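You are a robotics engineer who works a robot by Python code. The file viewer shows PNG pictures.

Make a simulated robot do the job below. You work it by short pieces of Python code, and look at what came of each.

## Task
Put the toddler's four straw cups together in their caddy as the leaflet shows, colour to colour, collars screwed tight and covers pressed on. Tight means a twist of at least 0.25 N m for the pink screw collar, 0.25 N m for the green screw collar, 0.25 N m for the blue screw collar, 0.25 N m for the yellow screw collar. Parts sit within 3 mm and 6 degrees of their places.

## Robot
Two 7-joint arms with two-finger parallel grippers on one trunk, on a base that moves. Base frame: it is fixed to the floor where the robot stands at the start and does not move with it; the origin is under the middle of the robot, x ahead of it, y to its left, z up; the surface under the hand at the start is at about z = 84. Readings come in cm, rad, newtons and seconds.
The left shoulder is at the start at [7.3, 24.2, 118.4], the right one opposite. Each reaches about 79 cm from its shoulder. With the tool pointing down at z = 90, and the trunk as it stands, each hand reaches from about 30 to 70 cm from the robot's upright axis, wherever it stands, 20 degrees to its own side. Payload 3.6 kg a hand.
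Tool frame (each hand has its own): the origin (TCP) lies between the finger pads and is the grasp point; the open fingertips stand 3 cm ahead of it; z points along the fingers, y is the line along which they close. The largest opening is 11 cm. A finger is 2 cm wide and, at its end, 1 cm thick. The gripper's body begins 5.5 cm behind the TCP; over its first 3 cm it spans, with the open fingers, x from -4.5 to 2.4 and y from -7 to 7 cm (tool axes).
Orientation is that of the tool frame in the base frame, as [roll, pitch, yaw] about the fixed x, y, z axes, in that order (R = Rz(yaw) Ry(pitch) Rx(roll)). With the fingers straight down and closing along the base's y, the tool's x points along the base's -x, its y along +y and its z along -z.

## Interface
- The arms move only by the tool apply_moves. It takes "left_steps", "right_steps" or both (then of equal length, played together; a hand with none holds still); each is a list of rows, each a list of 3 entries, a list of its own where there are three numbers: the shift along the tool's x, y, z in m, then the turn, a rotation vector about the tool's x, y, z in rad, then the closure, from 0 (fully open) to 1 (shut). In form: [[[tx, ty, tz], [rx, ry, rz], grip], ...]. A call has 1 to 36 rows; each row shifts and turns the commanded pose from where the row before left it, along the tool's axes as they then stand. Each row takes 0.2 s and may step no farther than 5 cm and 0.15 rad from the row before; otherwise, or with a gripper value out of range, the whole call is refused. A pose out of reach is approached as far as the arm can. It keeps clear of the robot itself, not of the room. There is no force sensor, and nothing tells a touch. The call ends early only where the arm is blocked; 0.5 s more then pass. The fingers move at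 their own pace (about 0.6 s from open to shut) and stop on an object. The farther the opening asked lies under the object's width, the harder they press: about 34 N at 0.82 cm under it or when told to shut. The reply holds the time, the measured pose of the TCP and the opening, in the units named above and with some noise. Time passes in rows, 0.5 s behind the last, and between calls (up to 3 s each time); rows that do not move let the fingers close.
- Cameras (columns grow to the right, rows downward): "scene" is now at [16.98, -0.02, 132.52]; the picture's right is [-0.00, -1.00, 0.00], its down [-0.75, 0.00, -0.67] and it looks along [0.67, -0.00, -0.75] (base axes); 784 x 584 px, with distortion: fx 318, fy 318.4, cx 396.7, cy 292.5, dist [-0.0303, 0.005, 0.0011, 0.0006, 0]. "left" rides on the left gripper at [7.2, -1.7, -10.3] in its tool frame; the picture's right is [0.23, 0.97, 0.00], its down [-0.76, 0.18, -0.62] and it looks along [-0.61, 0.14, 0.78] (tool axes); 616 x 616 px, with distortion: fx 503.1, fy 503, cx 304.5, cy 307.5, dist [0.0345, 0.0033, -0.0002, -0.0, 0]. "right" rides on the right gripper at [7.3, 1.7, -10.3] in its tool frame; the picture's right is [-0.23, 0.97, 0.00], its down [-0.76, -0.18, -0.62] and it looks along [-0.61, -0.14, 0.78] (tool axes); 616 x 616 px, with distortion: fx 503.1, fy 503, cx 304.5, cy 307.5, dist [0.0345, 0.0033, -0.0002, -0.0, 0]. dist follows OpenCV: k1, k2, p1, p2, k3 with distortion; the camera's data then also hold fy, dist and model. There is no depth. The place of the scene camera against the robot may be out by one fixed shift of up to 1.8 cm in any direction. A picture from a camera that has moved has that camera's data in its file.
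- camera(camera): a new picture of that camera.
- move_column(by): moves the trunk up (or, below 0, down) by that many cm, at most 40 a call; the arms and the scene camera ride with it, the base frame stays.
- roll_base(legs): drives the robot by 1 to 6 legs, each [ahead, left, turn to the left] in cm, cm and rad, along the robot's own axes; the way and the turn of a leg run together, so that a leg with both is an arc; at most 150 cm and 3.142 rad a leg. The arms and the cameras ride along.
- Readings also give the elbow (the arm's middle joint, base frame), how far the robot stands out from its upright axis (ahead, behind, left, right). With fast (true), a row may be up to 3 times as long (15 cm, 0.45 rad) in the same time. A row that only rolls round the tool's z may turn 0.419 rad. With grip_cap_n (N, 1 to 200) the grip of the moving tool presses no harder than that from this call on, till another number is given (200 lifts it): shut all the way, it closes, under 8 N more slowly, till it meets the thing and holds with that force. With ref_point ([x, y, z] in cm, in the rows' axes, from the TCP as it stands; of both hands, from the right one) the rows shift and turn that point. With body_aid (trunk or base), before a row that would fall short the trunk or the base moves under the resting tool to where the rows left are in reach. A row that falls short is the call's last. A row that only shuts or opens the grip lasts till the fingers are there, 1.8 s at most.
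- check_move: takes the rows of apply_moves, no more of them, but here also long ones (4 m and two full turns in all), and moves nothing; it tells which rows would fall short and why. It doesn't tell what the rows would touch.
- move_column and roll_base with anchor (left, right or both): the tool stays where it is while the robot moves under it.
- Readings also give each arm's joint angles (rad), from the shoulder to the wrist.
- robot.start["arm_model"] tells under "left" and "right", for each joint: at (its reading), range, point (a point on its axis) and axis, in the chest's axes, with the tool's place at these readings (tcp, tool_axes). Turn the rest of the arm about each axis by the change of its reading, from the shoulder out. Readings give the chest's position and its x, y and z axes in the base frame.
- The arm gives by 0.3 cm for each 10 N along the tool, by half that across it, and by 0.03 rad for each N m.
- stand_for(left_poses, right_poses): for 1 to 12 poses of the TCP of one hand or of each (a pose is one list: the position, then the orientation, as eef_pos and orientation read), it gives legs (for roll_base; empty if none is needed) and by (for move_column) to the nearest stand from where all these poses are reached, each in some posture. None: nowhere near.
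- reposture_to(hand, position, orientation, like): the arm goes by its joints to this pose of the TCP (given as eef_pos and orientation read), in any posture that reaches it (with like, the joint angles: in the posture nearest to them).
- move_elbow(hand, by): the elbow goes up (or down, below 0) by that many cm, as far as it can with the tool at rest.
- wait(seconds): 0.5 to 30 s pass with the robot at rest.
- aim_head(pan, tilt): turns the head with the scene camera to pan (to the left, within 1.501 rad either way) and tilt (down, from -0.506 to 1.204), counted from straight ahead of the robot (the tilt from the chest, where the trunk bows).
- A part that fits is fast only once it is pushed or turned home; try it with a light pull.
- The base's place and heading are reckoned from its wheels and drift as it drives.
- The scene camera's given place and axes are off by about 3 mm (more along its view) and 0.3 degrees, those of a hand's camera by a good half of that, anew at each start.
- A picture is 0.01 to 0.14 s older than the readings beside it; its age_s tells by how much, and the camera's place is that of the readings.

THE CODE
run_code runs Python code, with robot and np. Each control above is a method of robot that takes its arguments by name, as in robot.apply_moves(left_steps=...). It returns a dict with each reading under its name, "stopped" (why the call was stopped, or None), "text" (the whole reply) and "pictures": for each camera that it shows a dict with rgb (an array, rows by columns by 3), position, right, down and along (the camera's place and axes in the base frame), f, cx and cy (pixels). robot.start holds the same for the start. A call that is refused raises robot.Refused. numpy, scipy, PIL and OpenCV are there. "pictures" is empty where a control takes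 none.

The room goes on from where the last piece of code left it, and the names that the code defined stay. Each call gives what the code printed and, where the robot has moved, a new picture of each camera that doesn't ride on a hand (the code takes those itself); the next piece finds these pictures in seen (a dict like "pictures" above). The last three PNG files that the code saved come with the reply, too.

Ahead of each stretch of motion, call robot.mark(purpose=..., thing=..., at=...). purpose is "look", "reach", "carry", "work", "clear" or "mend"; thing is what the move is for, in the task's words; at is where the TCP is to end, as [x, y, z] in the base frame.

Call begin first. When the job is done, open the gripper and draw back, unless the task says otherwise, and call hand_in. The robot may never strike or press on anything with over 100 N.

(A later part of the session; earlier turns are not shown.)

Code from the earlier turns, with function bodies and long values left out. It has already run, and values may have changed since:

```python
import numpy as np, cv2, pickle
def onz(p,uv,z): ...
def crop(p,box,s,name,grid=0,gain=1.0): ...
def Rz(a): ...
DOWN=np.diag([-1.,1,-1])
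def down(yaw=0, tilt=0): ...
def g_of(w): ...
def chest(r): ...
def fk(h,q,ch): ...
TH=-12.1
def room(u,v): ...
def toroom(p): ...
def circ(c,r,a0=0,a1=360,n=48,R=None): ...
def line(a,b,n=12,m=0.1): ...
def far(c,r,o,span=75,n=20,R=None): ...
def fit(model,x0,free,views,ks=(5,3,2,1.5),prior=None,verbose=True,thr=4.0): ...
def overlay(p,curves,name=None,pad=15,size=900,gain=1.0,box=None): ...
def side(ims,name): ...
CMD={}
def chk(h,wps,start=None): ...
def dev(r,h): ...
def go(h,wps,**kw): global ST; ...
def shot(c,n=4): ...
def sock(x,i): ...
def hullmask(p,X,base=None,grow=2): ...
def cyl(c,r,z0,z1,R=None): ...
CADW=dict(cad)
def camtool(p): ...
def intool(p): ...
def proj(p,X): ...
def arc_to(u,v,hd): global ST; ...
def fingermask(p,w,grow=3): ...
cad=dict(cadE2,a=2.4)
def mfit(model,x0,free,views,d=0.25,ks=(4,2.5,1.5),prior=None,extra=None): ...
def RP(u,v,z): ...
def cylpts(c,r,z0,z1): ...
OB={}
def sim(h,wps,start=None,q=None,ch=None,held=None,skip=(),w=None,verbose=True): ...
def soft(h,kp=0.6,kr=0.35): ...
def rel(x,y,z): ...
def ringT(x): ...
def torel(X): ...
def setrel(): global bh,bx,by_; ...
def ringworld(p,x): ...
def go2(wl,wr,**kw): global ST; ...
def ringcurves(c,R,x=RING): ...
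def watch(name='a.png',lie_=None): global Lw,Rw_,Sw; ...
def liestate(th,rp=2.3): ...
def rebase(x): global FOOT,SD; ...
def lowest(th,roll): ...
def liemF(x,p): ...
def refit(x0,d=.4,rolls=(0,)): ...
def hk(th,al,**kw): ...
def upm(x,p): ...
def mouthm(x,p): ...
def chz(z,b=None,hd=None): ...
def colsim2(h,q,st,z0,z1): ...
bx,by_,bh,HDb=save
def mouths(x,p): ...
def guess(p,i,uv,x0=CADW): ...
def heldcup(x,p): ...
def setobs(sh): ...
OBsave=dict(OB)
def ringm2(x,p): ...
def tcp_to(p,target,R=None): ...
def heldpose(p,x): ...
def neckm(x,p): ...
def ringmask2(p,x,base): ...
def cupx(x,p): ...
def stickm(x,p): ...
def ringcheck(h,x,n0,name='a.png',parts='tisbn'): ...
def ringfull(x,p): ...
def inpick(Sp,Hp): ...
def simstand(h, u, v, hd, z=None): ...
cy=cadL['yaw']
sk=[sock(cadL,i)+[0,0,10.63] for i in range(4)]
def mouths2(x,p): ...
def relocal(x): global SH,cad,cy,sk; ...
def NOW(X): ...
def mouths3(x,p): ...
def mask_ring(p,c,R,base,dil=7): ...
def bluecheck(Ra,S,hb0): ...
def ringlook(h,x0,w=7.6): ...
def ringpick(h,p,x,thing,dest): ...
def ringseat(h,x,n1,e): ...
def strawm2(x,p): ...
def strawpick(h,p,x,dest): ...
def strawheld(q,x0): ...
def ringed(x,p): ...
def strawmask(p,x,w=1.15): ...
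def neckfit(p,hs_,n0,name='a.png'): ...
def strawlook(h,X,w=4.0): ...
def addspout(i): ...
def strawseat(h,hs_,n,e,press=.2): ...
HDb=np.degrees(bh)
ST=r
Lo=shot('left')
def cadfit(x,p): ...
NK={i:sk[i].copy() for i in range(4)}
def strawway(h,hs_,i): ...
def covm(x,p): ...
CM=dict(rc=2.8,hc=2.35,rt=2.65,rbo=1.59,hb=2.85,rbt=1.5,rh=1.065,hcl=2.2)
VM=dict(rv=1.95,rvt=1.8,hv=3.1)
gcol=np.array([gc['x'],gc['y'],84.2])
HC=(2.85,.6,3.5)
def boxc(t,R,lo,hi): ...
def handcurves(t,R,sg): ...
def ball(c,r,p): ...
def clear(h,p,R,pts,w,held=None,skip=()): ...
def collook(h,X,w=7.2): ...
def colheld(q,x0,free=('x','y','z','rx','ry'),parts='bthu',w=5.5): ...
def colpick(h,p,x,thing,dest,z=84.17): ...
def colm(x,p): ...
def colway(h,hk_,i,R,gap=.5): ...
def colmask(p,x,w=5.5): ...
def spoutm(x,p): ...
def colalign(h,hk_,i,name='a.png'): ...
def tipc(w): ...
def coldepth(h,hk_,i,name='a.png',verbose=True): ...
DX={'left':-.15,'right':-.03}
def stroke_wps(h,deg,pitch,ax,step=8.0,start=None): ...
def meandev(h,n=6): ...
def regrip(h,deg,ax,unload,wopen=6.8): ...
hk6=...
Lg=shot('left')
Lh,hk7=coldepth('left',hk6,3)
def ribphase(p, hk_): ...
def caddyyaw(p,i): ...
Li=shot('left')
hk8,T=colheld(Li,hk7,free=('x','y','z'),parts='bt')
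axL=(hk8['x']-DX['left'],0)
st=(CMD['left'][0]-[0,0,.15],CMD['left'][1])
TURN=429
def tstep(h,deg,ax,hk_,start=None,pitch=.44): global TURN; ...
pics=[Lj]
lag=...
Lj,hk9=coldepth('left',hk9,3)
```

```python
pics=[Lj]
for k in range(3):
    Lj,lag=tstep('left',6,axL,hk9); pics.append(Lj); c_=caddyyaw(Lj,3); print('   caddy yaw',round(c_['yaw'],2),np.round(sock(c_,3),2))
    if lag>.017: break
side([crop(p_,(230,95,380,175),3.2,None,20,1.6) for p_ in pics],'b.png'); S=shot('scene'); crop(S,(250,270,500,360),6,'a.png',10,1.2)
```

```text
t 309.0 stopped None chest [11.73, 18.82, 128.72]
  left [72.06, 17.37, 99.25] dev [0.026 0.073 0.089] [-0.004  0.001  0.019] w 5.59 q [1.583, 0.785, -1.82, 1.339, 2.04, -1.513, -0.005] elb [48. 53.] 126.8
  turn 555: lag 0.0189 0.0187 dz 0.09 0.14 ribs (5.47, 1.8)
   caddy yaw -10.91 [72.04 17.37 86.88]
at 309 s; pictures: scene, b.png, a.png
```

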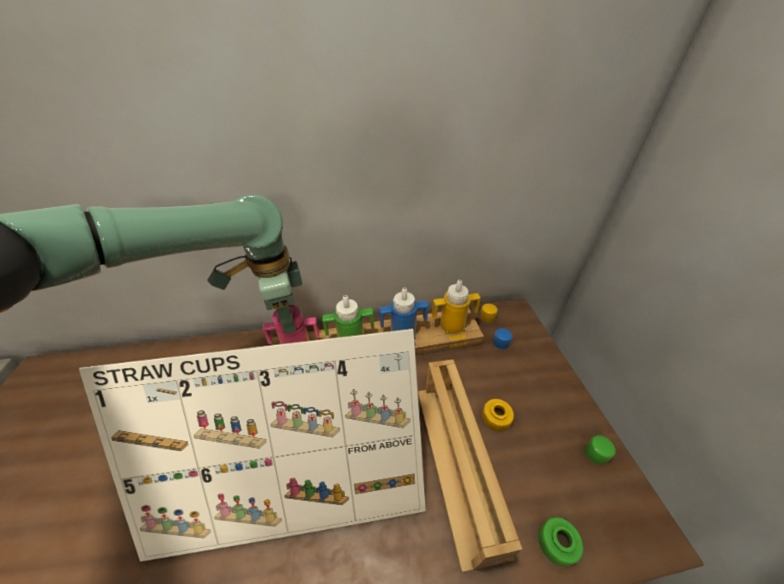

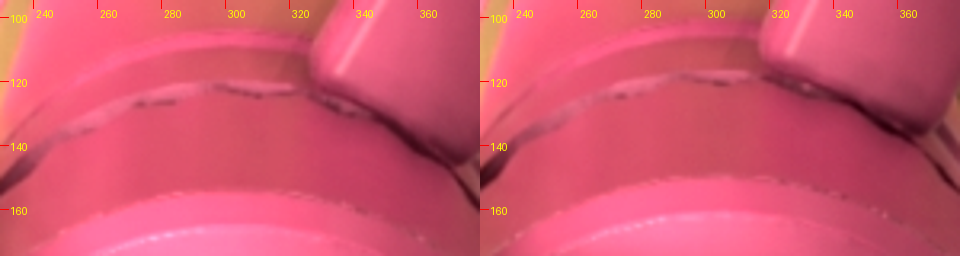

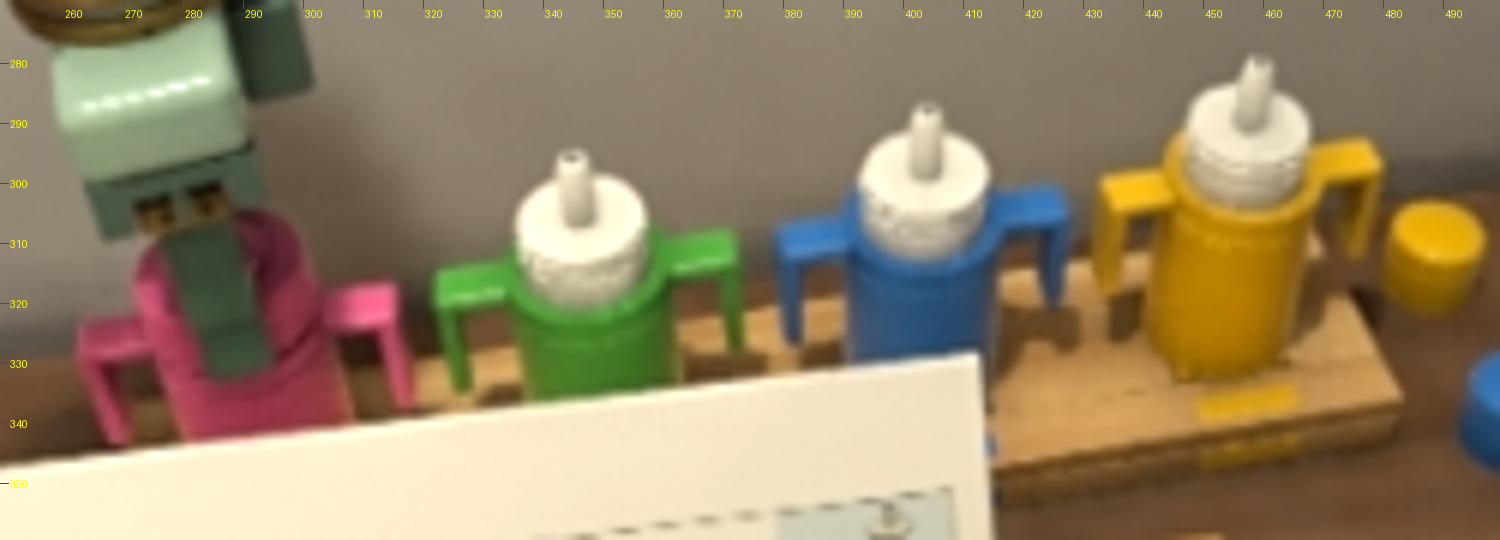

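```python
for D,c_ in ((OBsave,CADW),(OB,cad)):
    D.pop('pcol',None)
def addcollar(i,top=98.6):
    for D,c_ in ((OBsave,CADW),(OB,cad)): D['col%d'%i]=np.vstack([cylpts(sock(c_,i),2.82,95.7,98.1),cylpts(sock(c_,i),1.95 if top>99 else 1.6,98.1,top)])
addcollar(3)
Lo['mask']=fingermask(Lo,3.5); X=onz(Lo,(400,182),87.3); pv=mfit(covm,dict(VM,x=X[0],y=X[1],z=84.2),['x','y'],[Lo],d=.15); pcov=np.array([pv['x'],pv['y'],84.2])
POS={}
for nm,uv,mdl,M,z,parts in (('ycol',(498,409),colm,CM,87.0,'th'),('ycov',(489,309),covm,VM,87.3,'ts'),('bcov',(503,335),covm,VM,87.3,'ts'),('gcov',(601,446),covm,VM,87.3,'ts')):
    X=onz(S,uv,z); x=mfit(mdl,dict(M,x=X[0],y=X[1],z=84.2),['x','y'],[dict(S,kparts=parts,vparts=parts)],d=.2,ks=(3,2,1.2)); POS[nm]=np.array([x['x'],x['y'],84.2])
POS.update(pcov=pcov,gcol=gcol,bcol=NOW([34,35.4,84.2]))
print({k:np.round(toroom(v),1).tolist() for k,v in POS.items()})
Y=lambda a:down(TH+a)
qg,stg=sim('right',[dict(p=gcol+[0,0,14],R=Y(60)),dict(p=gcol+[0,0,3.5],skip=('gcol',)),dict(d=[0,0,8],held=HC),dict(p=RP(30,-14,112),R=Y(75))],w=7.2)
print('rel',torel(stg[0]))
```

```text
x=63.705(±0.01) y=22.610(±0.01) | n=66 med=0.17 in=0.89
x=42.919(±0.04) y=-15.434(±0.05) | n=76 med=0.42 in=1.00
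x=66.298(±0.04) y=-29.400(±0.04) | n=56 med=0.18 in=0.98
x=57.966(±0.04) y=-27.513(±0.05) | n=56 med=0.24 in=0.98
x=30.203(±0.02) y=-28.141(±0.04) | n=56 med=0.31 in=0.98
{'ycol': [45.2, -6.1], 'ycov': [71.0, -14.8], 'bcov': [62.4, -14.8], 'gcov': [35.4, -21.2], 'pcov': [57.5, 35.5], 'gcol': [24.9, -7.3], 'bcol': [25.1, 41.4]}
[24.9 -7.3] 98.2 err 0.0 lim 0.04 q6min 1.66 q [ 1.18  0.95 -1.53  2.39  1.72 -1.86  0.61] elb [  9. -31.] 119 rightwall:=5.0 rack:fing=5.6
[24.9 -7.3] 87.7 err 0.0 lim 0.14 q6min 1.65 q [ 0.92  0.89 -1.58  2.17  1.36 -1.65  0.43] elb [  7. -29.] 114 rack:body=2.7
[24.9 -7.3] 95.7 err 0.0 lim 0.16 q6min 1.68 q [ 1.1   0.94 -1.54  2.35  1.63 -1.82  0.57] elb [  8. -31.] 118 rack:body=2.7
[ 30. -14.] 112.0 err 0.0 lim 0.15 q6min 1.83 q [ 1.55  1.03 -1.37  2.22  2.31 -2.09  0.21] elb [  8. -33.] 127 rightwall:=5.7
rel [ 36.318 -24.119 112.   ]
at 309 s; pictures: none, as the robot has not moved
```

```python
qg,stg=sim('right',[dict(p=gcol+[0,0,14],R=Y(60)),dict(p=gcol+[0,0,3.5],skip=('gcol',)),dict(d=[0,0,8],held=HC),dict(p=rel(28,-41,106),R=Y(75))],w=7.2,verbose=False)
def standsim(u,v,hd,q,st,dz=0):
    ch=chest(ST); b=ST['robot x, y, heading']; Q=Rz(hd+TH-np.degrees(b[2])); o=np.array([b[0],b[1],0]); n=np.array([*room(u,v),0])
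    ch2=chz(128.8+dz,n[:2],hd+TH); return dict(start=(n+Q@(st[0]-o)+[0,0,dz],Q@st[1]),q=q,ch=ch2)
def turns(i,a0,a1):
    return [dict(p=NK[i]+[0,0,7.8],R=Y(a0)),dict(p=NK[i]+[0,0,2.2],skip=('cup%d'%i,'spout%d'%i),held=None),dict(R=Y((a0+a1)/2)),dict(R=Y(a1)),dict(R=Y(-20)),dict(d=[0,0,6]),dict(skip=())]
NK[0]=sk[0].copy(); NK[1]=sk[1].copy()
job=turns(2,140,-85)+[dict(p=POS['ycol']+[0,0,16],R=Y(80)),dict(p=POS['ycol']+[0,0,3.5],skip=('ycol',)),dict(d=[0,0,17])]+turns(0,140,-100)+\
 [dict(p=RP(50,10,118)),dict(p=POS['bcol']+[0,0,28],R=Y(40)),dict(p=POS['bcol']+[0,0,3.5],skip=('bcol',)),dict(d=[0,0,25]),dict(p=RP(50,14,119),R=Y(90))]+turns(1,140,-95)+\
 [dict(p=POS['ycov']+[0,0,18],R=Y(0)),dict(p=POS['ycov']+[0,0,3.8],skip=('ycov',)),dict(d=[0,0,17]),dict(p=POS['gcov']+[0,0,16]),dict(p=POS['gcov']+[0,0,3.8],skip=('gcov',)),dict(d=[4,0,17]),dict(p=RP(58,20,110),R=Y(80)),dict(p=POS['pcov']+[1,0,20]),dict(p=POS['pcov']+[0,0,3.8],skip=('pcov',)),dict(d=[0,0,17]),dict(p=NK[3]+[0,0,4.3],skip=('col3','spout3','cup3'))]
sim('right',job,w=6.8,**standsim(4,16,38,qg,stg));
```

```text
[67.  19.9] 105.3 err 0.0 lim 0.20 q6min 1.71 q [ 1.37  0.92 -1.28  1.46  2.04 -1.97 -0.62] elb [53. -6.] 124 spout2:fing=1.8 leaf:body=3.9 cup2:fing=4.6
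[67.  19.9] 99.7 err 0.0 lim 0.85 q6min 1.83 q [ 1.25  0.89 -1.27  1.41  1.91 -1.83 -0.71] elb [53. -5.] 121 cup3:fing=3.2 cup1:fing=3.4 backwall:=4.7
[67.  19.9] 99.7 err 0.0 lim 0.91 q6min 1.72 q [ 1.37  0.91 -1.47  1.41  1.95 -1.72  1.22] elb [53. -5.] 123 cup3:fing=2.5 cup1:fing=2.8 col3:fing=4.2
[67.  19.9] 99.7 err 1.0 lim 0.00 q6min 1.51 q [ 1.61  0.9  -1.84  1.41  2.04 -1.51  3.  ] elb [54. -4.] 127 cup3:fing=2.4 cup1:fing=2.7 col3:fing=4.0
[67.  19.9] 99.7 err 0.1 lim 0.00 q6min 1.51 q [ 1.54  0.91 -1.73  1.41  2.01 -1.58  1.99] elb [54. -5.] 126 cup3:fing=2.5 cup1:fing=2.7 col3:fing=4.1
[67.  19.9] 105.7 err 0.0 lim 0.74 q6min 1.61 q [ 1.66  0.93 -1.72  1.46  2.12 -1.73  2.07] elb [54. -6.] 129 cup3:fing=3.5 cup1:fing=3.7 col3:fing=4.6
[67.  19.9] 105.7 err 0.0 lim 0.74 q6min 1.73 q [ 1.66  0.93 -1.72  1.46  2.12 -1.73  2.07] elb [54. -6.] 129 spout2:fing=3.4 cup2:fing=5.0
[45.2 -6.1] 100.2 err 0.0 lim 0.03 q6min 1.45 q [ 1.46  2.02 -1.87  2.48  1.66 -1.45  0.2 ] elb [ 32. -30.] 130 spout2:fing=1.6 leaf:body=2.7 rack:fing=3.9
[45.2 -6.1] 87.7 err 0.0 lim 0.05 q6min 0.99 q [ 1.44  1.7  -2.31  2.22  1.16 -0.99  0.3 ] elb [ 40. -26.] 127 rack:body=1.8
[45.2 -6.1] 104.7 err 0.8 lim 0.00 q6min 1.05 q [ 1.48  2.08 -1.69  2.51  1.88 -1.61  0.22] elb [ 31. -30.] 131 rack:body=1.8
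[67.8 -4.2] 105.3 err 0.0 lim 0.03 q6min 1.62 q [ 1.6   1.53 -1.66  1.64  2.09 -1.73 -1.15] elb [ 45. -22.] 128 spout0:fing=1.8 backwall:=4.0 cup0:fing=4.4
[67.8 -4.2] 99.7 err 0.0 lim 0.80 q6min 1.50 q [ 1.5   1.49 -1.73  1.59  1.99 -1.5  -1.24] elb [ 46. -21.] 127 cup1:fing=3.3 backwall:=4.0
[67.8 -4.2] 99.7 err 0.0 lim 0.79 q6min 1.50 q [ 1.54  1.49 -1.77  1.59  1.99 -1.5   0.85] elb [ 46. -21.] 128 cup1:fing=2.6 backwall:=4.5
[67.8 -4.2] 99.7 err 0.0 lim 0.06 q6min 1.49 q [ 1.58  1.49 -1.81  1.59  1.99 -1.49  2.94] elb [ 46. -21.] 128 cup1:fing=2.5 backwall:=4.5
[67.8 -4.2] 99.7 err 0.0 lim 0.16 q6min 1.49 q [ 1.55  1.49 -1.79  1.59  1.99 -1.5   1.55] elb [ 46. -21.] 128 cup1:fing=2.6 backwall:=4.5
[67.8 -4.2] 105.7 err 0.0 lim 0.76 q6min 1.56 q [ 1.66  1.53 -1.71  1.64  2.1  -1.74  1.65] elb [ 45. -22.] 128 cup1:fing=3.6
[67.8 -4.2] 105.7 err 0.0 lim 0.76 q6min 1.74 q [ 1.66  1.53 -1.71  1.64  2.1  -1.74  1.65] elb [ 45. -22.] 128 spout0:fing=3.5 cup0:fing=5.0
[50. 10.] 118.0 err 0.0 lim 0.22 q6min 1.77 q [ 1.92  1.37 -1.54  2.29  2.57 -2.18  2.72] elb [ 48. -18.] 131 spout0:fing=3.7 leaf:fing=4.8 cup0:fing=5.7
[25.1 41.4] 112.2 err 0.0 lim 0.15 q6min 1.96 q [ 1.65  0.01 -1.49  1.82  2.26 -2.02  2.45] elb [46. 21.] 129 leaf:fing=3.2
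[25.1 41.4] 87.7 err 0.0 lim 0.41 q6min 1.76 q [ 1.07  0.01 -1.68  1.55  1.54 -1.76  2.12] elb [42. 18.] 111 leaf:elbow=-0.1
[25.1 41.4] 112.7 err 0.0 lim 0.41 q6min 1.79 q [ 1.66  0.01 -1.48  1.82  2.28 -2.03  2.46] elb [46. 21.] 129 leaf:elbow=-0.1
[50. 14.] 119.0 err 0.0 lim 0.13 q6min 2.05 q [ 1.47  1.17 -1.02  2.22  2.73 -2.48  1.13] elb [ 51. -13.] 128 leaf:fing=3.4
[67.4  7.8] 105.3 err 0.0 lim 0.17 q6min 2.43 q [ 0.7   1.   -0.35  1.63  2.07 -2.47 -0.57] elb [ 49. -12.] 116 leaf:fing=2.7 spout1:fing=3.3 backwall:=4.3
[67.4  7.8] 99.7 err 0.0 lim 0.41 q6min 2.37 q [ 0.56  0.89 -0.24  1.59  1.84 -2.37 -0.72] elb [ 47. -11.] 112 cup2:fing=3.3 cup0:fing=3.3 backwall:=4.3
[67.4  7.8] 99.7 err 0.0 lim 0.50 q6min 2.15 q [ 0.64  1.02 -0.46  1.59  1.86 -2.15  1.27] elb [ 48. -13.] 115 cup0:fing=2.6 cup2:fing=2.6 backwall:=4.9
[67.4  7.8] 99.7 err 2.2 lim 0.00 q6min 1.81 q [ 1.    1.2  -1.04  1.59  1.91 -1.81  3.  ] elb [ 50. -15.] 122 cup0:fing=2.5 cup2:fing=2.5 backwall:=4.9
[67.4  7.8] 99.7 err 1.2 lim 0.00 q6min 1.76 q [ 1.02  1.2  -1.06  1.59  1.91 -1.8   1.91] elb [ 50. -15.] 122 cup0:fing=2.6 cup2:fing=2.6 backwall:=4.9
[67.4  7.8] 105.7 err 0.0 lim 0.80 q6min 1.84 q [ 1.14  1.23 -1.05  1.63  2.06 -1.98  2.02] elb [ 50. -15.] 124 cup0:fing=3.6 cup2:fing=3.6
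[67.4  7.8] 105.7 err 0.0 lim 0.80 q6min 1.98 q [ 1.14  1.23 -1.05  1.63  2.06 -1.98  2.02] elb [ 50. -15.] 124 spout1:fing=3.5 cup1:fing=5.0
[ 71.  -14.8] 102.2 err 0.0 lim 0.75 q6min 1.57 q [ 0.88  1.58 -1.07  1.32  2.11 -1.57  0.86] elb [ 44. -23.] 128 spout0:fing=0.8 spout1:fing=1.5 cup0:fing=2.1
[ 71.  -14.8] 88.0 err 0.0 lim 0.77 q6min 1.20 q [ 0.72  1.35 -1.19  1.05  2.01 -1.2   0.63] elb [ 46. -19.] 122 cup0:body=0.0 ycover:fing=1.4 backwall:=3.4
[ 71.  -14.8] 105.0 err 0.0 lim 0.72 q6min 1.23 q [ 0.93  1.61 -1.03  1.34  2.14 -1.67  0.91] elb [ 44. -23.] 129 cup0:body=0.0 ycover:fing=1.4 backwall:=3.4
[ 35.4 -21.2] 100.2 err 0.0 lim 0.03 q6min 0.76 q [ 0.99  2.53 -1.98  2.43  1.52 -0.76  0.76] elb [ 20. -28.] 143 backwall:=4.8 cup0:fing=5.9
[ 35.4 -21.2] 88.0 err 0.0 lim 0.07 q6min 0.72 q [ 1.38  2.27 -2.45  2.19  1.08 -0.72  1.03] elb [ 24. -31.] 131 gcover:fing=1.2
[ 39.3 -20.3] 105.0 err 0.0 lim 0.00 q6min 0.73 q [ 0.92  2.56 -1.7   2.42  1.84 -0.89  0.7 ] elb [ 20. -27.] 145 gcover:fing=1.1
[58. 20.] 110.0 err 0.8 lim 0.00 q6min 0.90 q [ 1.06  0.88 -0.77  1.87  2.35 -2.59  1.1 ] elb [52. -6.] 119 leaf:fing=0.3
[58.5 35.7] 104.2 err 0.0 lim 0.25 q6min 2.59 q [ 1.07  0.32 -0.71  1.34  1.87 -2.59  0.93] elb [49. 10.] 114 leaf:elbow=-2.6 col3:fing=3.6 spout3:fing=3.7
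[57.5 35.5] 88.0 err 0.0 lim 0.31 q6min 2.01 q [ 0.82  0.22 -0.67  1.11  1.24 -2.01  0.4 ] elb [44. 10.] 107 leaf:elbow=-4.6 col3:body=0.7 cup3:body=0.8
[57.5 35.5] 105.0 err 0.0 lim 0.21 q6min 2.07 q [ 1.06  0.33 -0.72  1.39  1.96 -2.66  1.03] elb [49. 10.] 114 leaf:elbow=-4.5 cup3:body=0.9 col3:body=1.0
[66.7 31.9] 101.8 err 0.0 lim 0.21 q6min 2.44 q [ 1.06  0.28 -0.47  1.06  1.51 -2.44  0.46] elb [48. 11.] 114 leaf:elbow=-3.5 backwall:=5.7
at 309 s; pictures: none, as the robot has not moved
```

```python
w1=[dict(g=g_of(7.0),g0=g_of(7.0),d=[0,0,.05],n=2),dict(d=[0,0,5.0],n=2)]
wl=[dict(p=RP(60,38,119),R=down(HDb-30)),dict(p=rel(33,38,119),R=down(HDb))]
wr=[dict(p=gcol+[0,-3,18],R=Y(68),g=g_of(7.2)),dict(p=gcol+[0,0,13],R=Y(72)),dict(p=gcol+[0,0,8.5],n=3)]
sim('left',w1+wl,skip=('col3','spout3','cup3')); sim('right',wr+[dict(p=gcol+[0,0,3.5],skip=('gcol',))])
r1=chk('left',w1+wl); r2=chk('right',wr+[dict(p=gcol+[0,0,3.5])])
if 'every row' in r1['text'] and 'every row' in r2['text']:
    robot.mark(purpose="clear",thing="pink screw collar",at=[float(v) for v in CMD['left'][0]+[0,0,5]]); go('left',w1); Lk=shot('left')
    robot.mark(purpose="reach",thing="green screw collar",at=[float(v) for v in gcol+[0,0,3.5]]); go2(wl,wr); soft('right')
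    Ra,kg=collook('right',gcol); crop(Lk,(140,0,470,330),2.6,'a.png',20,1.2)
```

```text
[66.8 32. ] 99.2 err 0.0 lim 0.75 q6min 1.52 q [ 1.58  0.78 -1.82  1.33  2.04 -1.52 -0.03] elb [48. 52.] 126 backwall:=5.6 cup2:fing=6.0
[66.8 32. ] 104.2 err 0.0 lim 0.73 q6min 1.55 q [ 1.68  0.81 -1.82  1.38  2.13 -1.63  0.03] elb [48. 53.] 129 backwall:=5.6
[60. 38.] 119.0 err 0.0 lim 0.40 q6min 1.65 q [ 2.14  1.07 -1.93  1.75  2.46 -1.97  0.76] elb [42. 61.] 136 
[49.9 44.9] 119.0 err 0.0 lim 0.29 q6min 1.98 q [ 2.42  1.44 -2.07  2.17  2.57 -2.17  1.49] elb [35. 69.] 132 leaf:fing=5.2
[ 25.5 -10.2] 102.2 err 0.0 lim 0.07 q6min 1.67 q [ 1.26  1.04 -1.45  2.4   1.9  -1.91  0.39] elb [  7. -32.] 122 rightwall:=4.9
[24.9 -7.3] 97.2 err 0.0 lim 0.12 q6min 1.86 q [ 1.12  0.95 -1.51  2.38  1.69 -1.86  0.39] elb [  8. -31.] 119 
[24.9 -7.3] 92.7 err 0.0 lim 0.16 q6min 1.78 q [ 1.    0.93 -1.53  2.29  1.52 -1.78  0.31] elb [  8. -30.] 116 gcol:fing=2.9 rack:body=4.9
[24.9 -7.3] 87.7 err 0.0 lim 0.25 q6min 1.67 q [ 0.9   0.89 -1.55  2.17  1.36 -1.67  0.21] elb [  7. -29.] 114 rack:body=2.9
14 rows: every row is in reach
13 rows: every row is in reach
t 310.5 stopped None chest [11.77, 18.83, 128.72]
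  left [72.06, 17.39, 104.25] dev [0.026 0.093 0.039] [ 0.002 -0.006  0.002] w 6.96 q [1.679, 0.81, -1.808, 1.391, 2.121, -1.639, 0.045] elb [48. 53.] 129.01
t 313.3 stopped None chest [11.77, 18.99, 128.94]
  left [58.11, 33.59, 118.83] dev [-0.093  0.104 -0.17 ] [-0.002 -0.001 -0.003] w 6.96 q [2.374, 1.449, -2.019, 2.189, 2.56, -2.171, 1.494] elb [35. 69.] 132.12
  right [22.79, -12.38, 92.82] dev [-0.029 -0.064  0.12 ] [ 0.003  0.    -0.005] w 7.28 q [1.007, 0.932, -1.539, 2.29, 1.517, -1.761, 0.3] elb [  7. -30.] 116.52
x=22.871(±0.01) y=-12.500(±0.01) z=84.268(±0.02) | n=116 med=0.20 in=0.95
in tool [ 0.057 -0.142  8.454]
at 313 s; pictures: scene, b.png, a.png
```

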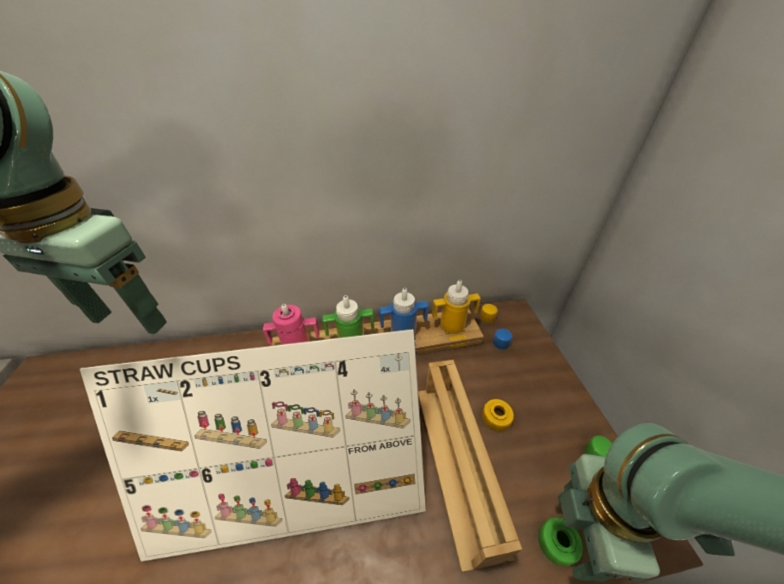

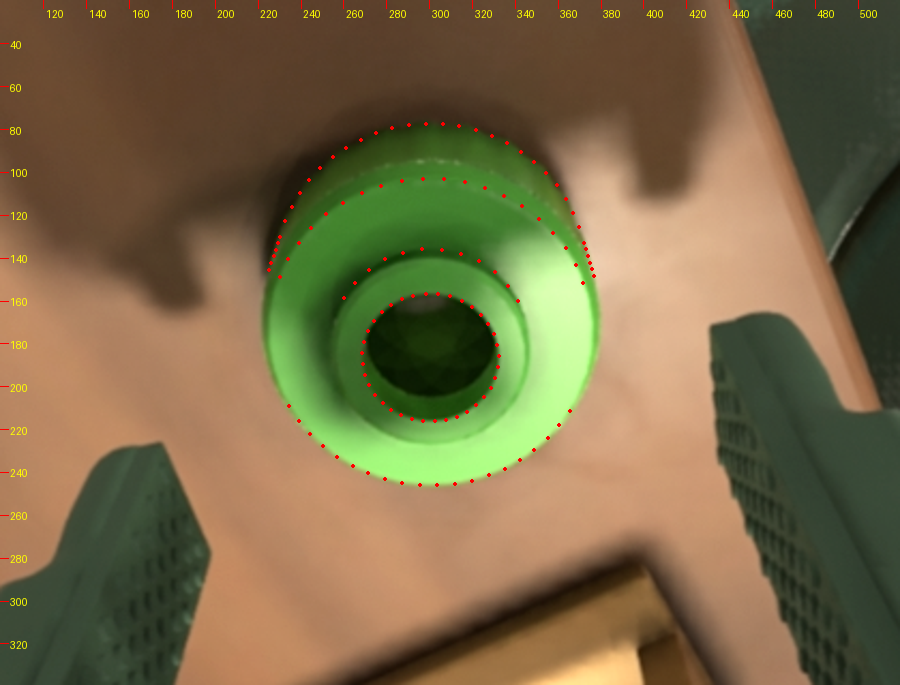

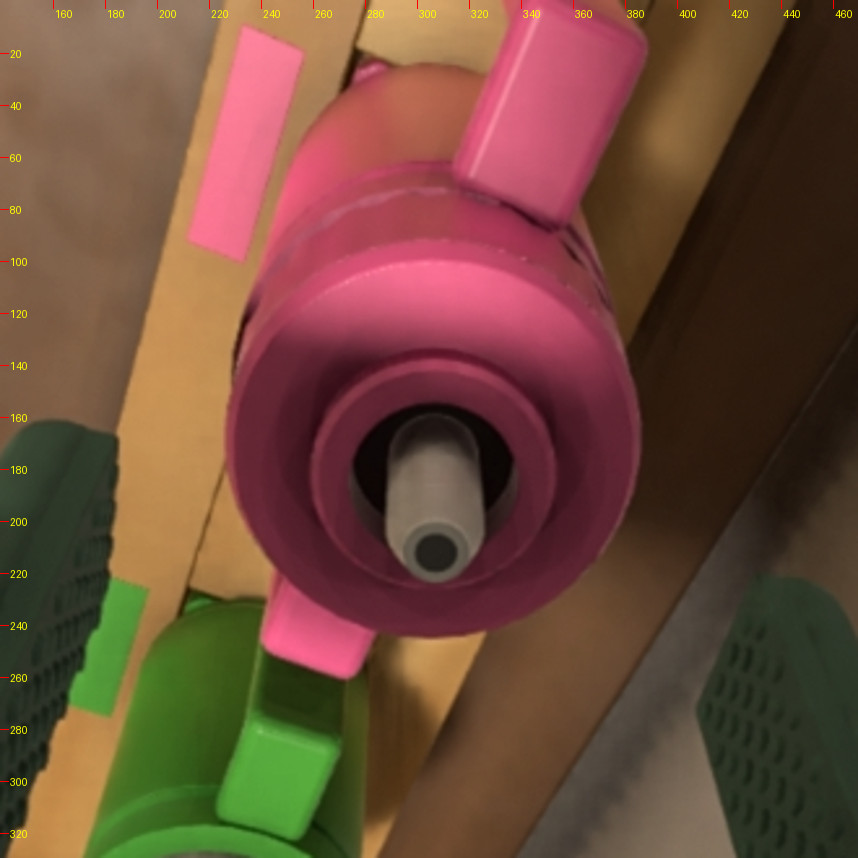

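```python
Rb,hk1=colpick('right',Ra,kg,"green screw collar",NK[2]+[0,0,2.2],z=84.22)
def handlem(x,p):
    c,R=ringT(x); f=lambda *v:c+R@np.array(v); out=[]
    for s in p.get('ends',(-1,1)):
        out+=[line(f(s*3.3,y,-.33),f(s*5.0,y,-.33),8) for y in (-.89,.89)]+[line(f(s*5.24,-.89,-.25),f(s*5.24,.89,-.25),6,.2)]
    return out
Lk['mask']=hullmask(Lk,cyl(NK[3],2.85,-1.85,.6),fingermask(Lk,7),2)
x=mfit(handlem,dict(x=NK[3][0]+.1,y=NK[3][1]+.1,z=NK[3][2]-1.95,yaw=cy+90),['x','y','yaw'],[Lk],d=.12); print('ring yaw to caddy',x['yaw']-cy-90)
wr=[dict(d=[0,-1,8]),dict(p=rel(28,-41,106),R=Y(75))]
qg,stg=sim('right',wr,held=HC,skip=('gcol',),w=5.5); chk('right',wr); qL=np.array(ST['left_joint angles'])
RS=(4,19,36)
for s_ in np.linspace(0,1,8):
    b=(5.2+(RS[0]-5.2)*s_,21.8+(RS[1]-21.8)*s_,-21.7+(RS[2]+21.7)*s_); ch_=simstand('right',*b)['ch']
    for h,q_ in (('right',qg),('left',qL)):
        p,R,pts,_=fk(h,q_,ch_); c=clear(h,p,R,pts,7,HC); n=min(c,key=lambda k:c[k][0]); print('  ',h,np.round(toroom(p)),n,c[n][1],round(c[n][0],1),end=';')
    print()
```

```text
t 314.4 stopped None chest [11.78, 18.96, 128.94]
  right [22.9, -12.47, 87.72] dev [-0.049  0.004 -0.05 ] [ 0.001 -0.003  0.003] w 6.56 q [0.899, 0.89, -1.559, 2.166, 1.354, -1.651, 0.209] elb [  7. -29.] 114.33
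t 315.5 stopped None chest [11.79, 18.97, 128.94]
  right [22.9, -12.46, 87.69] dev [-0.049  0.014 -0.08 ] [ 0.002 -0.001  0.003] w 5.41 q [0.899, 0.89, -1.559, 2.166, 1.354, -1.651, 0.209] elb [  7. -29.] 114.33
t 316.3 stopped None chest [11.78, 18.97, 128.94]
  right [22.89, -12.32, 89.71] dev [-0.059  0.154 -0.06 ] [ 0.001 -0.003  0.003] w 5.41 q [0.937, 0.909, -1.55, 2.22, 1.412, -1.698, 0.246] elb [  7. -30.] 115.22
x=-0.023(±0.01) y=0.046(±0.01) z=-3.412(±0.02) rx=-0.263(±0.22) ry=0.235(±0.16) | n=90 med=0.21 in=0.96
x=72.033(±0.07) y=17.303(±0.02) yaw=78.545(±1.01) | n=26 med=0.59 in=0.92
ring yaw to caddy -1.0247966259632193
[25.3 -8.4] 97.8 err 0.0 lim 0.15 q6min 1.73 q [ 1.13  0.98 -1.5   2.36  1.71 -1.85  0.34] elb [  8. -31.] 119 rack:body=4.0
[ 16.  -26.6] 106.0 err 0.0 lim 0.09 q6min 1.68 q [ 1.21  1.71 -1.32  2.33  2.   -1.68 -0.55] elb [-12. -31.] 130 rightwall:=5.2
9 rows: every row is in reach
   right [ 16. -27.] rightwall  7.5;   left [50. 45.] leaf held 4.6;
   right [ 23. -25.] rightwall  5.1;   left [46. 51.] leaf held 4.6;
   right [ 29. -22.] rightwall  3.9;   left [41. 56.] leaf held 5.0;
   right [ 35. -19.] rightwall  3.8;   left [35. 60.] leaf held 9.6;
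   right [ 40. -15.] rightwall  4.9;   left [29. 64.] leaf held 14.6;
   right [44. -9.] rightwall  7.1;   left [23. 67.] leaf held 19.4;
   right [48. -4.] rack held 8.3;   left [15. 68.] leaf held 24.2;
   right [51.  2.] leaf body 3.4;   left [ 8. 69.] leaf held 28.5;
at 316 s; pictures: scene, a.png
```

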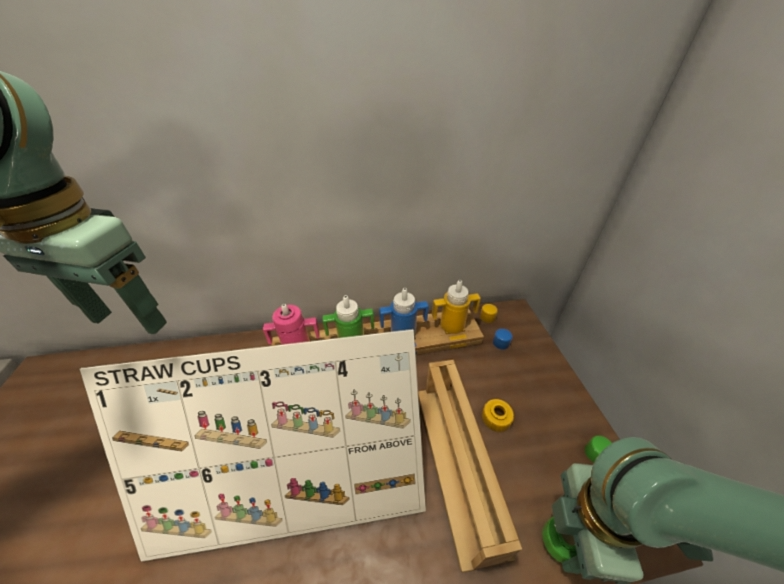

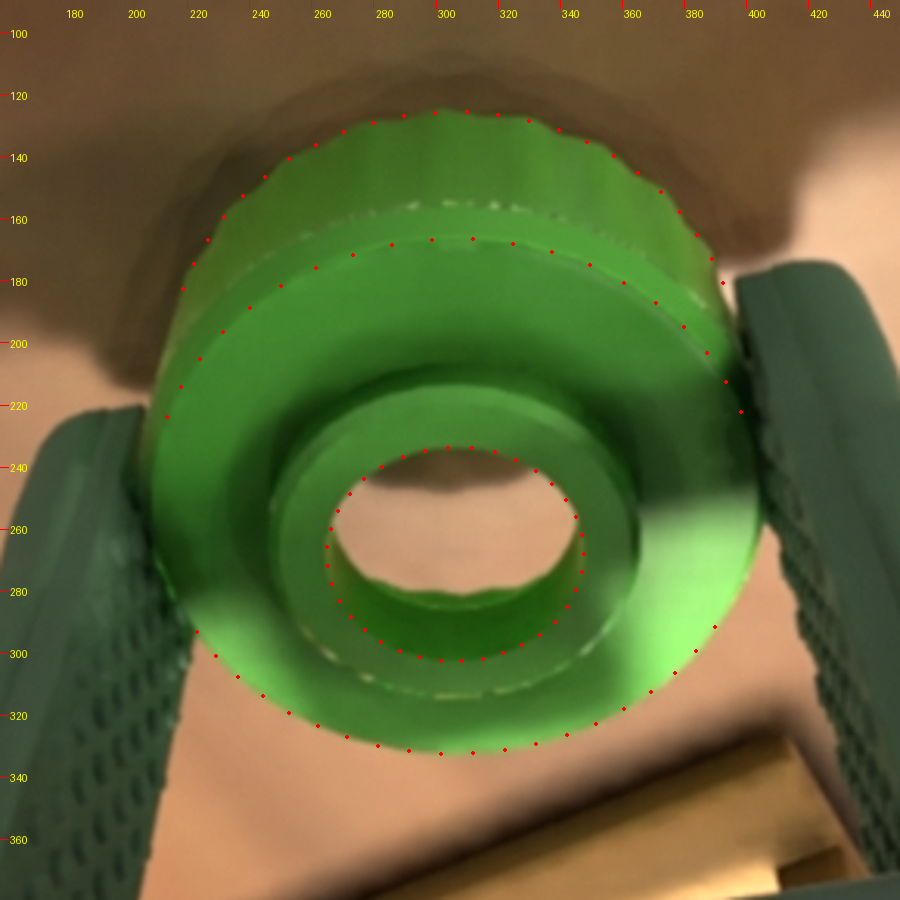

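```python
robot.mark(purpose="carry",thing="green screw collar",at=[69.7,5.4,101.7])
go('right',wr)
arc_to(*RS)
setrel(); HDb=np.degrees(bh)
r=robot.aim_head(pan=-0.8,tilt=0.72); ST=r
for D in (OB,OBsave): D.pop('gcol',None)
S=shot('scene'); crop(S,(0,0,784,584),1.5,'a.png',50,1.1)
print([proj(S,NK[i])[0] for i in range(4)])
```

```text
t 319.3 stopped None chest [11.78, 18.96, 128.94]
  right [10.19, -29.36, 106.0] dev [0.094 0.017 0.   ] [0.005 0.001 0.004] w 5.41 q [1.18, 1.71, -1.297, 2.327, 2.0, -1.674, -0.552] elb [-12. -31.] 130.18
[[-1.5873837255505898, -2.7882351354595323, 1.0071336912266446]]
None [7.9, 17.85, 0.435] room [ 3.983 19.109] 37.02366408819081
t 322.5 stopped None chest [10.22, 18.89, 128.99]
  left [21.89, 65.98, 118.85] dev [0. 0. 0.] [0. 0. 0.] w 6.96 q [2.372, 1.449, -2.019, 2.187, 2.56, -2.171, 1.494] elb [-21.  69.] 132.13
  right [50.55, -7.65, 105.88] dev [0. 0. 0.] [0. 0. 0.] w 5.41 q [1.18, 1.71, -1.297, 2.327, 1.998, -1.674, -0.552] elb [ 40. -23.] 130.19
[array([468.071, 286.704]), array([415.158, 293.304]), array([358.814, 300.355]), array([300.392, 307.686])]
at 324 s; pictures: scene, a.png
```

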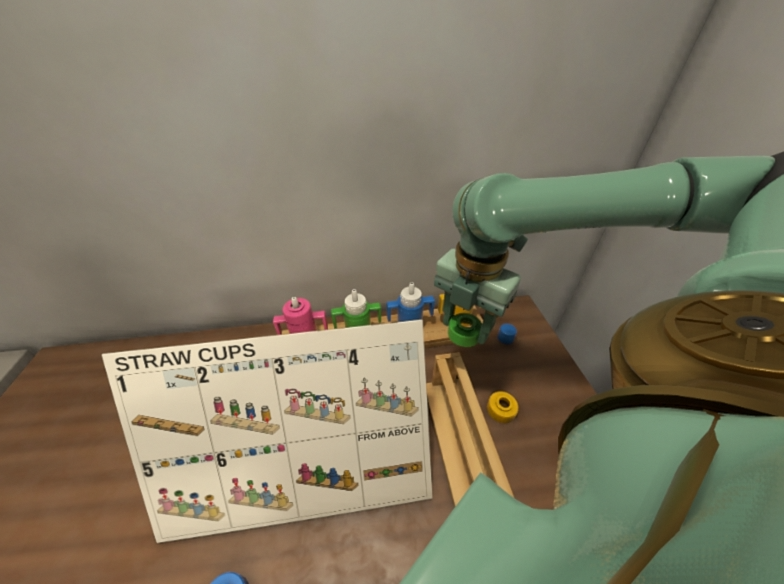

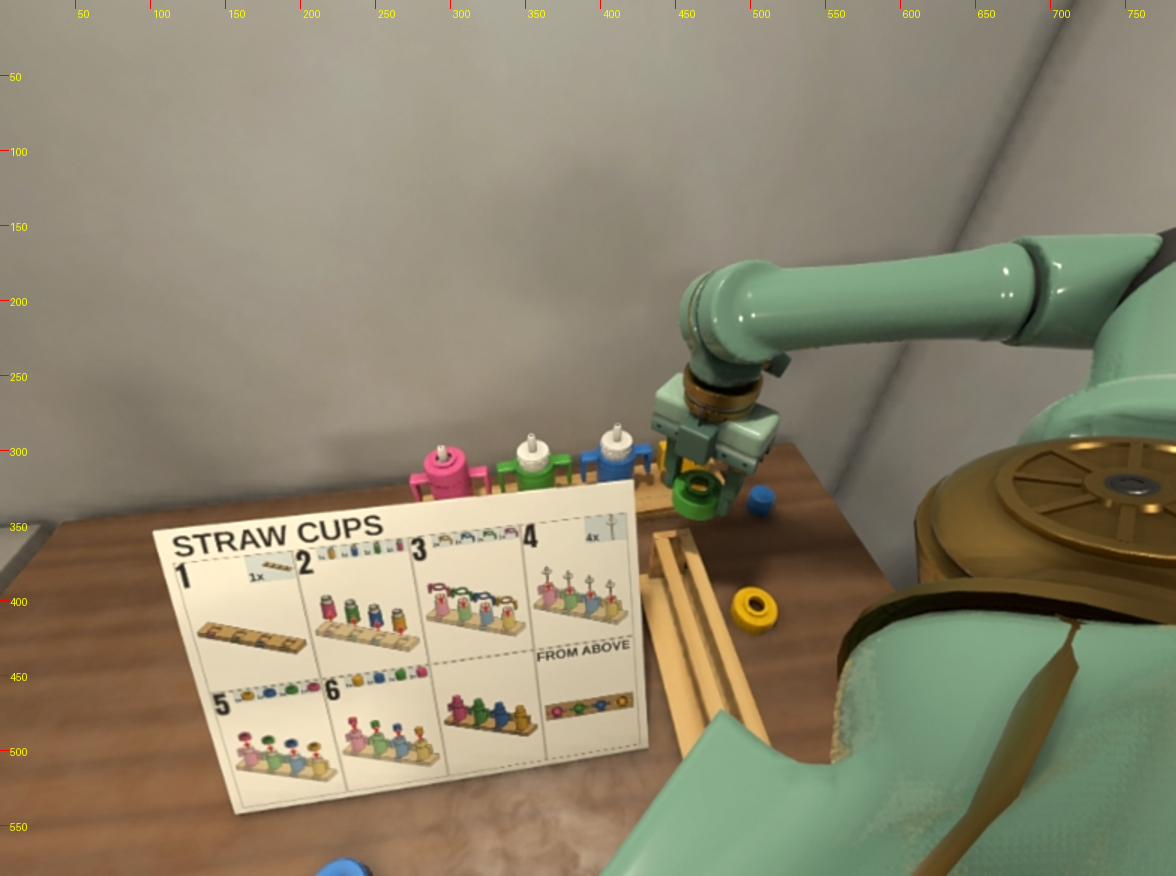

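```python
P=shot('right')
cv=[]
for i in range(4): cv+= [circ(NK[i]+[0,0,.2],2.2),circ(NK[i]+[0,0,2.97],.25,n=8)]
side([overlay(P,cv,size=800,box=(0,0,616,616),gain=1.2),overlay(S,cv,size=1000,box=(260,260,500,350),gain=1.2)],'a.png')
print(toroom(CMD['right'][0]))
```

```text
[51.031  3.116]
at 324 s; pictures: a.png
```

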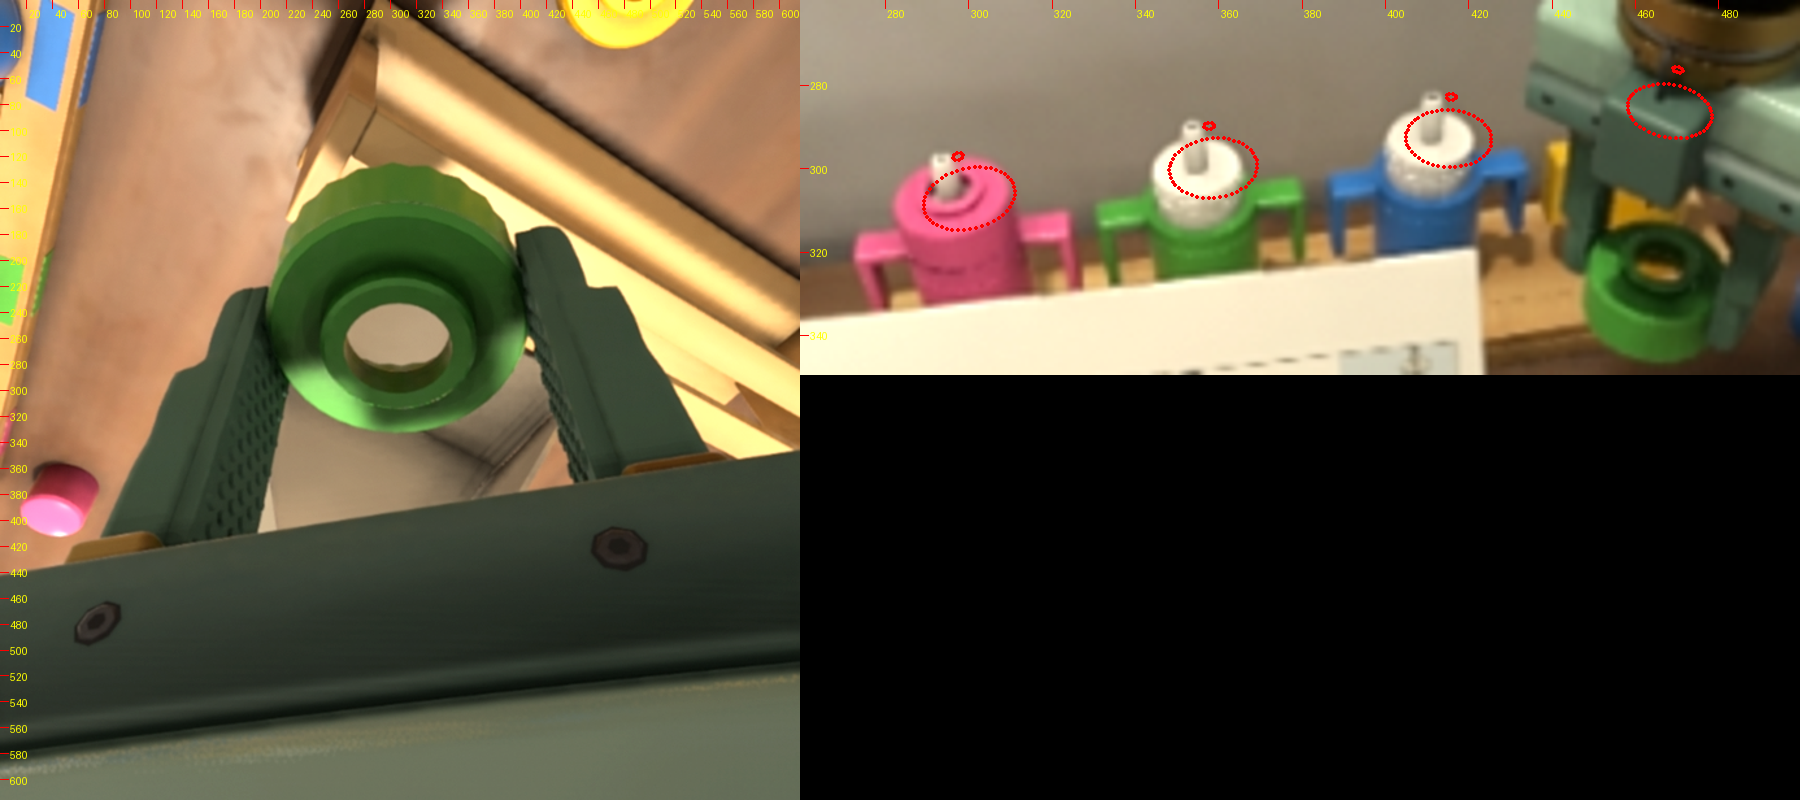

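```python
print(ST['time_s'], ST['robot x, y, heading'])
obs={3:(293.5,296.9),2:(353.6,289.7),1:(411.4,282.7)}
for i,uv in obs.items():
    X=onz(S,uv,NK[i][2]+2.97); print(i,X-NK[i])
# discs in the scene picture
def discm(x,p): return [far(np.array([x['x'],x['y'],x['z']+.2]),2.15,p['position'],100,24)]+ringed(x,dict(p,cparts='r'))[:1]
for i in (1,2):
    X=onz(S,obs[i],NK[i][2]+2.97); x=fit(discm,dict(x=X[0],y=X[1],z=NK[i][2]),['x','y'],[S],ks=(3,2,1.5)); print(i,np.array([x['x'],x['y']])-NK[i][:2])
X=onz(P,(40,393),87.3); print('pcov',X,X-POS['pcov'])
x=mfit(covm,dict(VM,x=X[0],y=X[1],z=84.2),['x','y'],[P],d=.2,ks=(4,2,1.5)); print(x['x']-POS['pcov'][0],x['y']-POS['pcov'][1])
overlay(P,covm(x,P),'a.png',size=600,box=(0,330,120,450))
```

```text
324.1 [7.9, 17.85, 0.435]
3 [0.314 0.733 2.97 ]
2 [0.302 0.785 2.97 ]
1 [0.333 0.852 2.97 ]
x=67.856(±0.04) y=-5.625(±0.04) | n=42 med=0.13 in=0.95
1 [0.314 0.894]
x=70.039(±0.04) y=6.208(±0.03) | n=42 med=0.10 in=0.95
2 [0.319 0.788]
pcov [63.88  22.438 87.3  ] [ 0.175 -0.172  3.1  ]
x=63.984(±0.01) y=23.162(±0.02) | n=68 med=0.23 in=0.90
0.2798199944465054 0.5519495452946934
at 324 s; pictures: a.png
```

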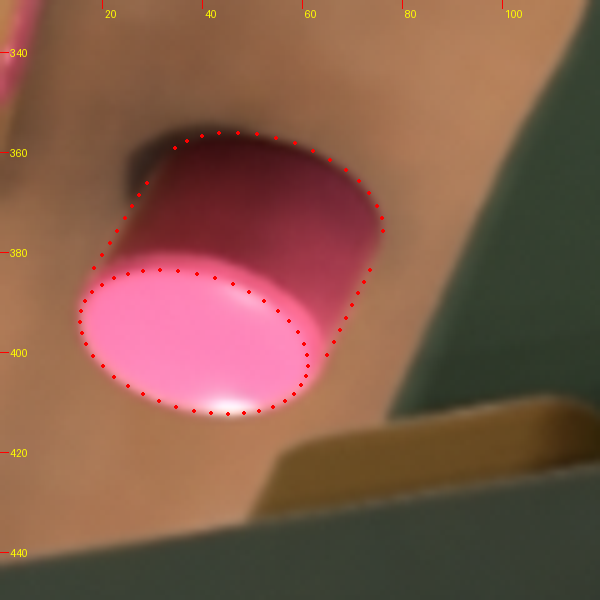

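```python
sh=np.array([.32,.78,0])
relocal(dict(cad,x=cad['x']+sh[0],y=cad['y']+sh[1]))
for i in NK: NK[i]=NK[i]+sh
NK[1][:2]=[67.856,-5.63]; NK[2][:2]=[70.04,6.2]; NK[0][:2]=2*NK[1][:2]-NK[2][:2]
for k in POS: POS[k]=POS[k]+sh
h='right'; R0=Y(140); T0=colway(h,hk1,2,R0); print(T0,HC)
w1=[dict(p=np.array([*(T0[:2]-[4.5,3.5]),106.2]),R=R0),dict(p=T0+[0,0,3.6])]
ax=(hk1['x']+.03,0)
ws=stroke_wps(h,220,.44,ax,step=55,start=(T0-[0,0,2],R0))
_=sim(h,w1+[dict(p=T0-[0,0,2],skip=('cup2','spout2'))]+ws,held=HC)
```

```text
shift [-0.87  0.27  0.  ] turn -0.6
[ 70.062   6.246 101.642] (2.85, 0.6, 3.5)
[63.5 16.4] 106.2 err 0.0 lim 0.23 q6min 1.71 q [ 1.3   1.11 -1.24  1.71  2.08 -1.98 -0.58] elb [ 51. -10.] 124 spout2:held=2.1 leaf:body=3.2 cup1:held=4.8
[67.2 20.8] 105.2 err 0.0 lim 0.80 q6min 1.98 q [ 1.32  0.92 -1.23  1.45  2.03 -1.99 -0.66] elb [52. -4.] 123 spout2:held=1.1 cup2:held=3.9 cup1:held=4.7
[67.2 20.8] 99.6 err 0.0 lim 0.87 q6min 1.85 q [ 1.21  0.9  -1.23  1.4   1.89 -1.85 -0.75] elb [52. -4.] 121 cup3:held=3.7 cup1:held=4.1 backwall:=4.7
[67.2 20.8] 99.6 err 0.0 lim 0.95 q6min 1.79 q [ 1.26  0.91 -1.32  1.4   1.91 -1.79  0.19] elb [52. -4.] 122 cup3:held=3.7 cup1:held=4.1 backwall:=5.2
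[67.2 20.8] 99.5 err 0.0 lim 0.93 q6min 1.74 q [ 1.32  0.91 -1.41  1.4   1.93 -1.74  1.13] elb [52. -4.] 123 cup3:held=3.7 cup1:held=4.1 backwall:=5.2
[67.2 20.8] 99.4 err 0.0 lim 0.91 q6min 1.69 q [ 1.38  0.92 -1.5   1.39  1.95 -1.69  2.08] elb [52. -4.] 124 cup3:held=3.7 cup1:held=4.1
[67.2 20.8] 99.4 err 0.1 lim 0.00 q6min 1.62 q [ 1.45  0.92 -1.61  1.39  1.97 -1.62  3.  ] elb [53. -3.] 125 cup3:held=3.7 cup1:held=4.1 backwall:=5.2
at 324 s; pictures: none, as the robot has not moved
```

```python
go(h,w1)
P=shot(h); hk2,T=colheld(P,hk1,free=('x','y','z'),parts='bth')
N=NK[2]; Q=Rz(cy+90); P['mask']=colmask(P,hk2)
for s in (-1,1): P['mask']=hullmask(P,N+np.array([[s*r,y,z] for r in (2.9,5.4) for y in (-1.1,1.1) for z in (-1.9,-6.9)])@Q.T,P['mask'],2)
P['cparts']='br'; n1=mfit(ringed,dict(x=N[0],y=N[1],z=N[2]),['x','y'],[P],d=.15); print(np.array([n1['x'],n1['y']])-N[:2])
S=shot('scene'); t,R=camtool(P); c=t+R@DOWN.T@np.array([hk2['x'],hk2['y'],hk2['z']]); print(c-N)
uv=proj(S,N)[0]
side([overlay(P,ringed(n1,P)+spoutm(n1,P),size=900,box=(120,0,500,380),gain=1.3),overlay(S,[circ(c,2.8),circ(N+[0,0,.2],2.15)],size=800,box=(int(uv[0])-40,int(uv[1])-50,int(uv[0])+40,int(uv[1])+30),gain=1.2)],'a.png')
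```

```text
t 326.1 stopped None chest [10.36, 18.81, 128.91]
  right [70.09, 6.26, 105.32] dev [0.028 0.014 0.078] [-0.002 -0.002 -0.001] w 5.41 q [1.332, 0.929, -1.237, 1.452, 2.037, -1.997, -0.653] elb [52. -4.] 123.23
x=-0.036(±0.01) y=0.048(±0.00) z=-3.410(±0.01) | n=91 med=0.22 in=0.93
x=70.167(±0.01) y=6.064(±0.01) | n=34 med=0.19 in=0.94
[ 0.127 -0.136]
[ 0.066 -0.049  4.522]
at 326 s; pictures: scene, a.png
```

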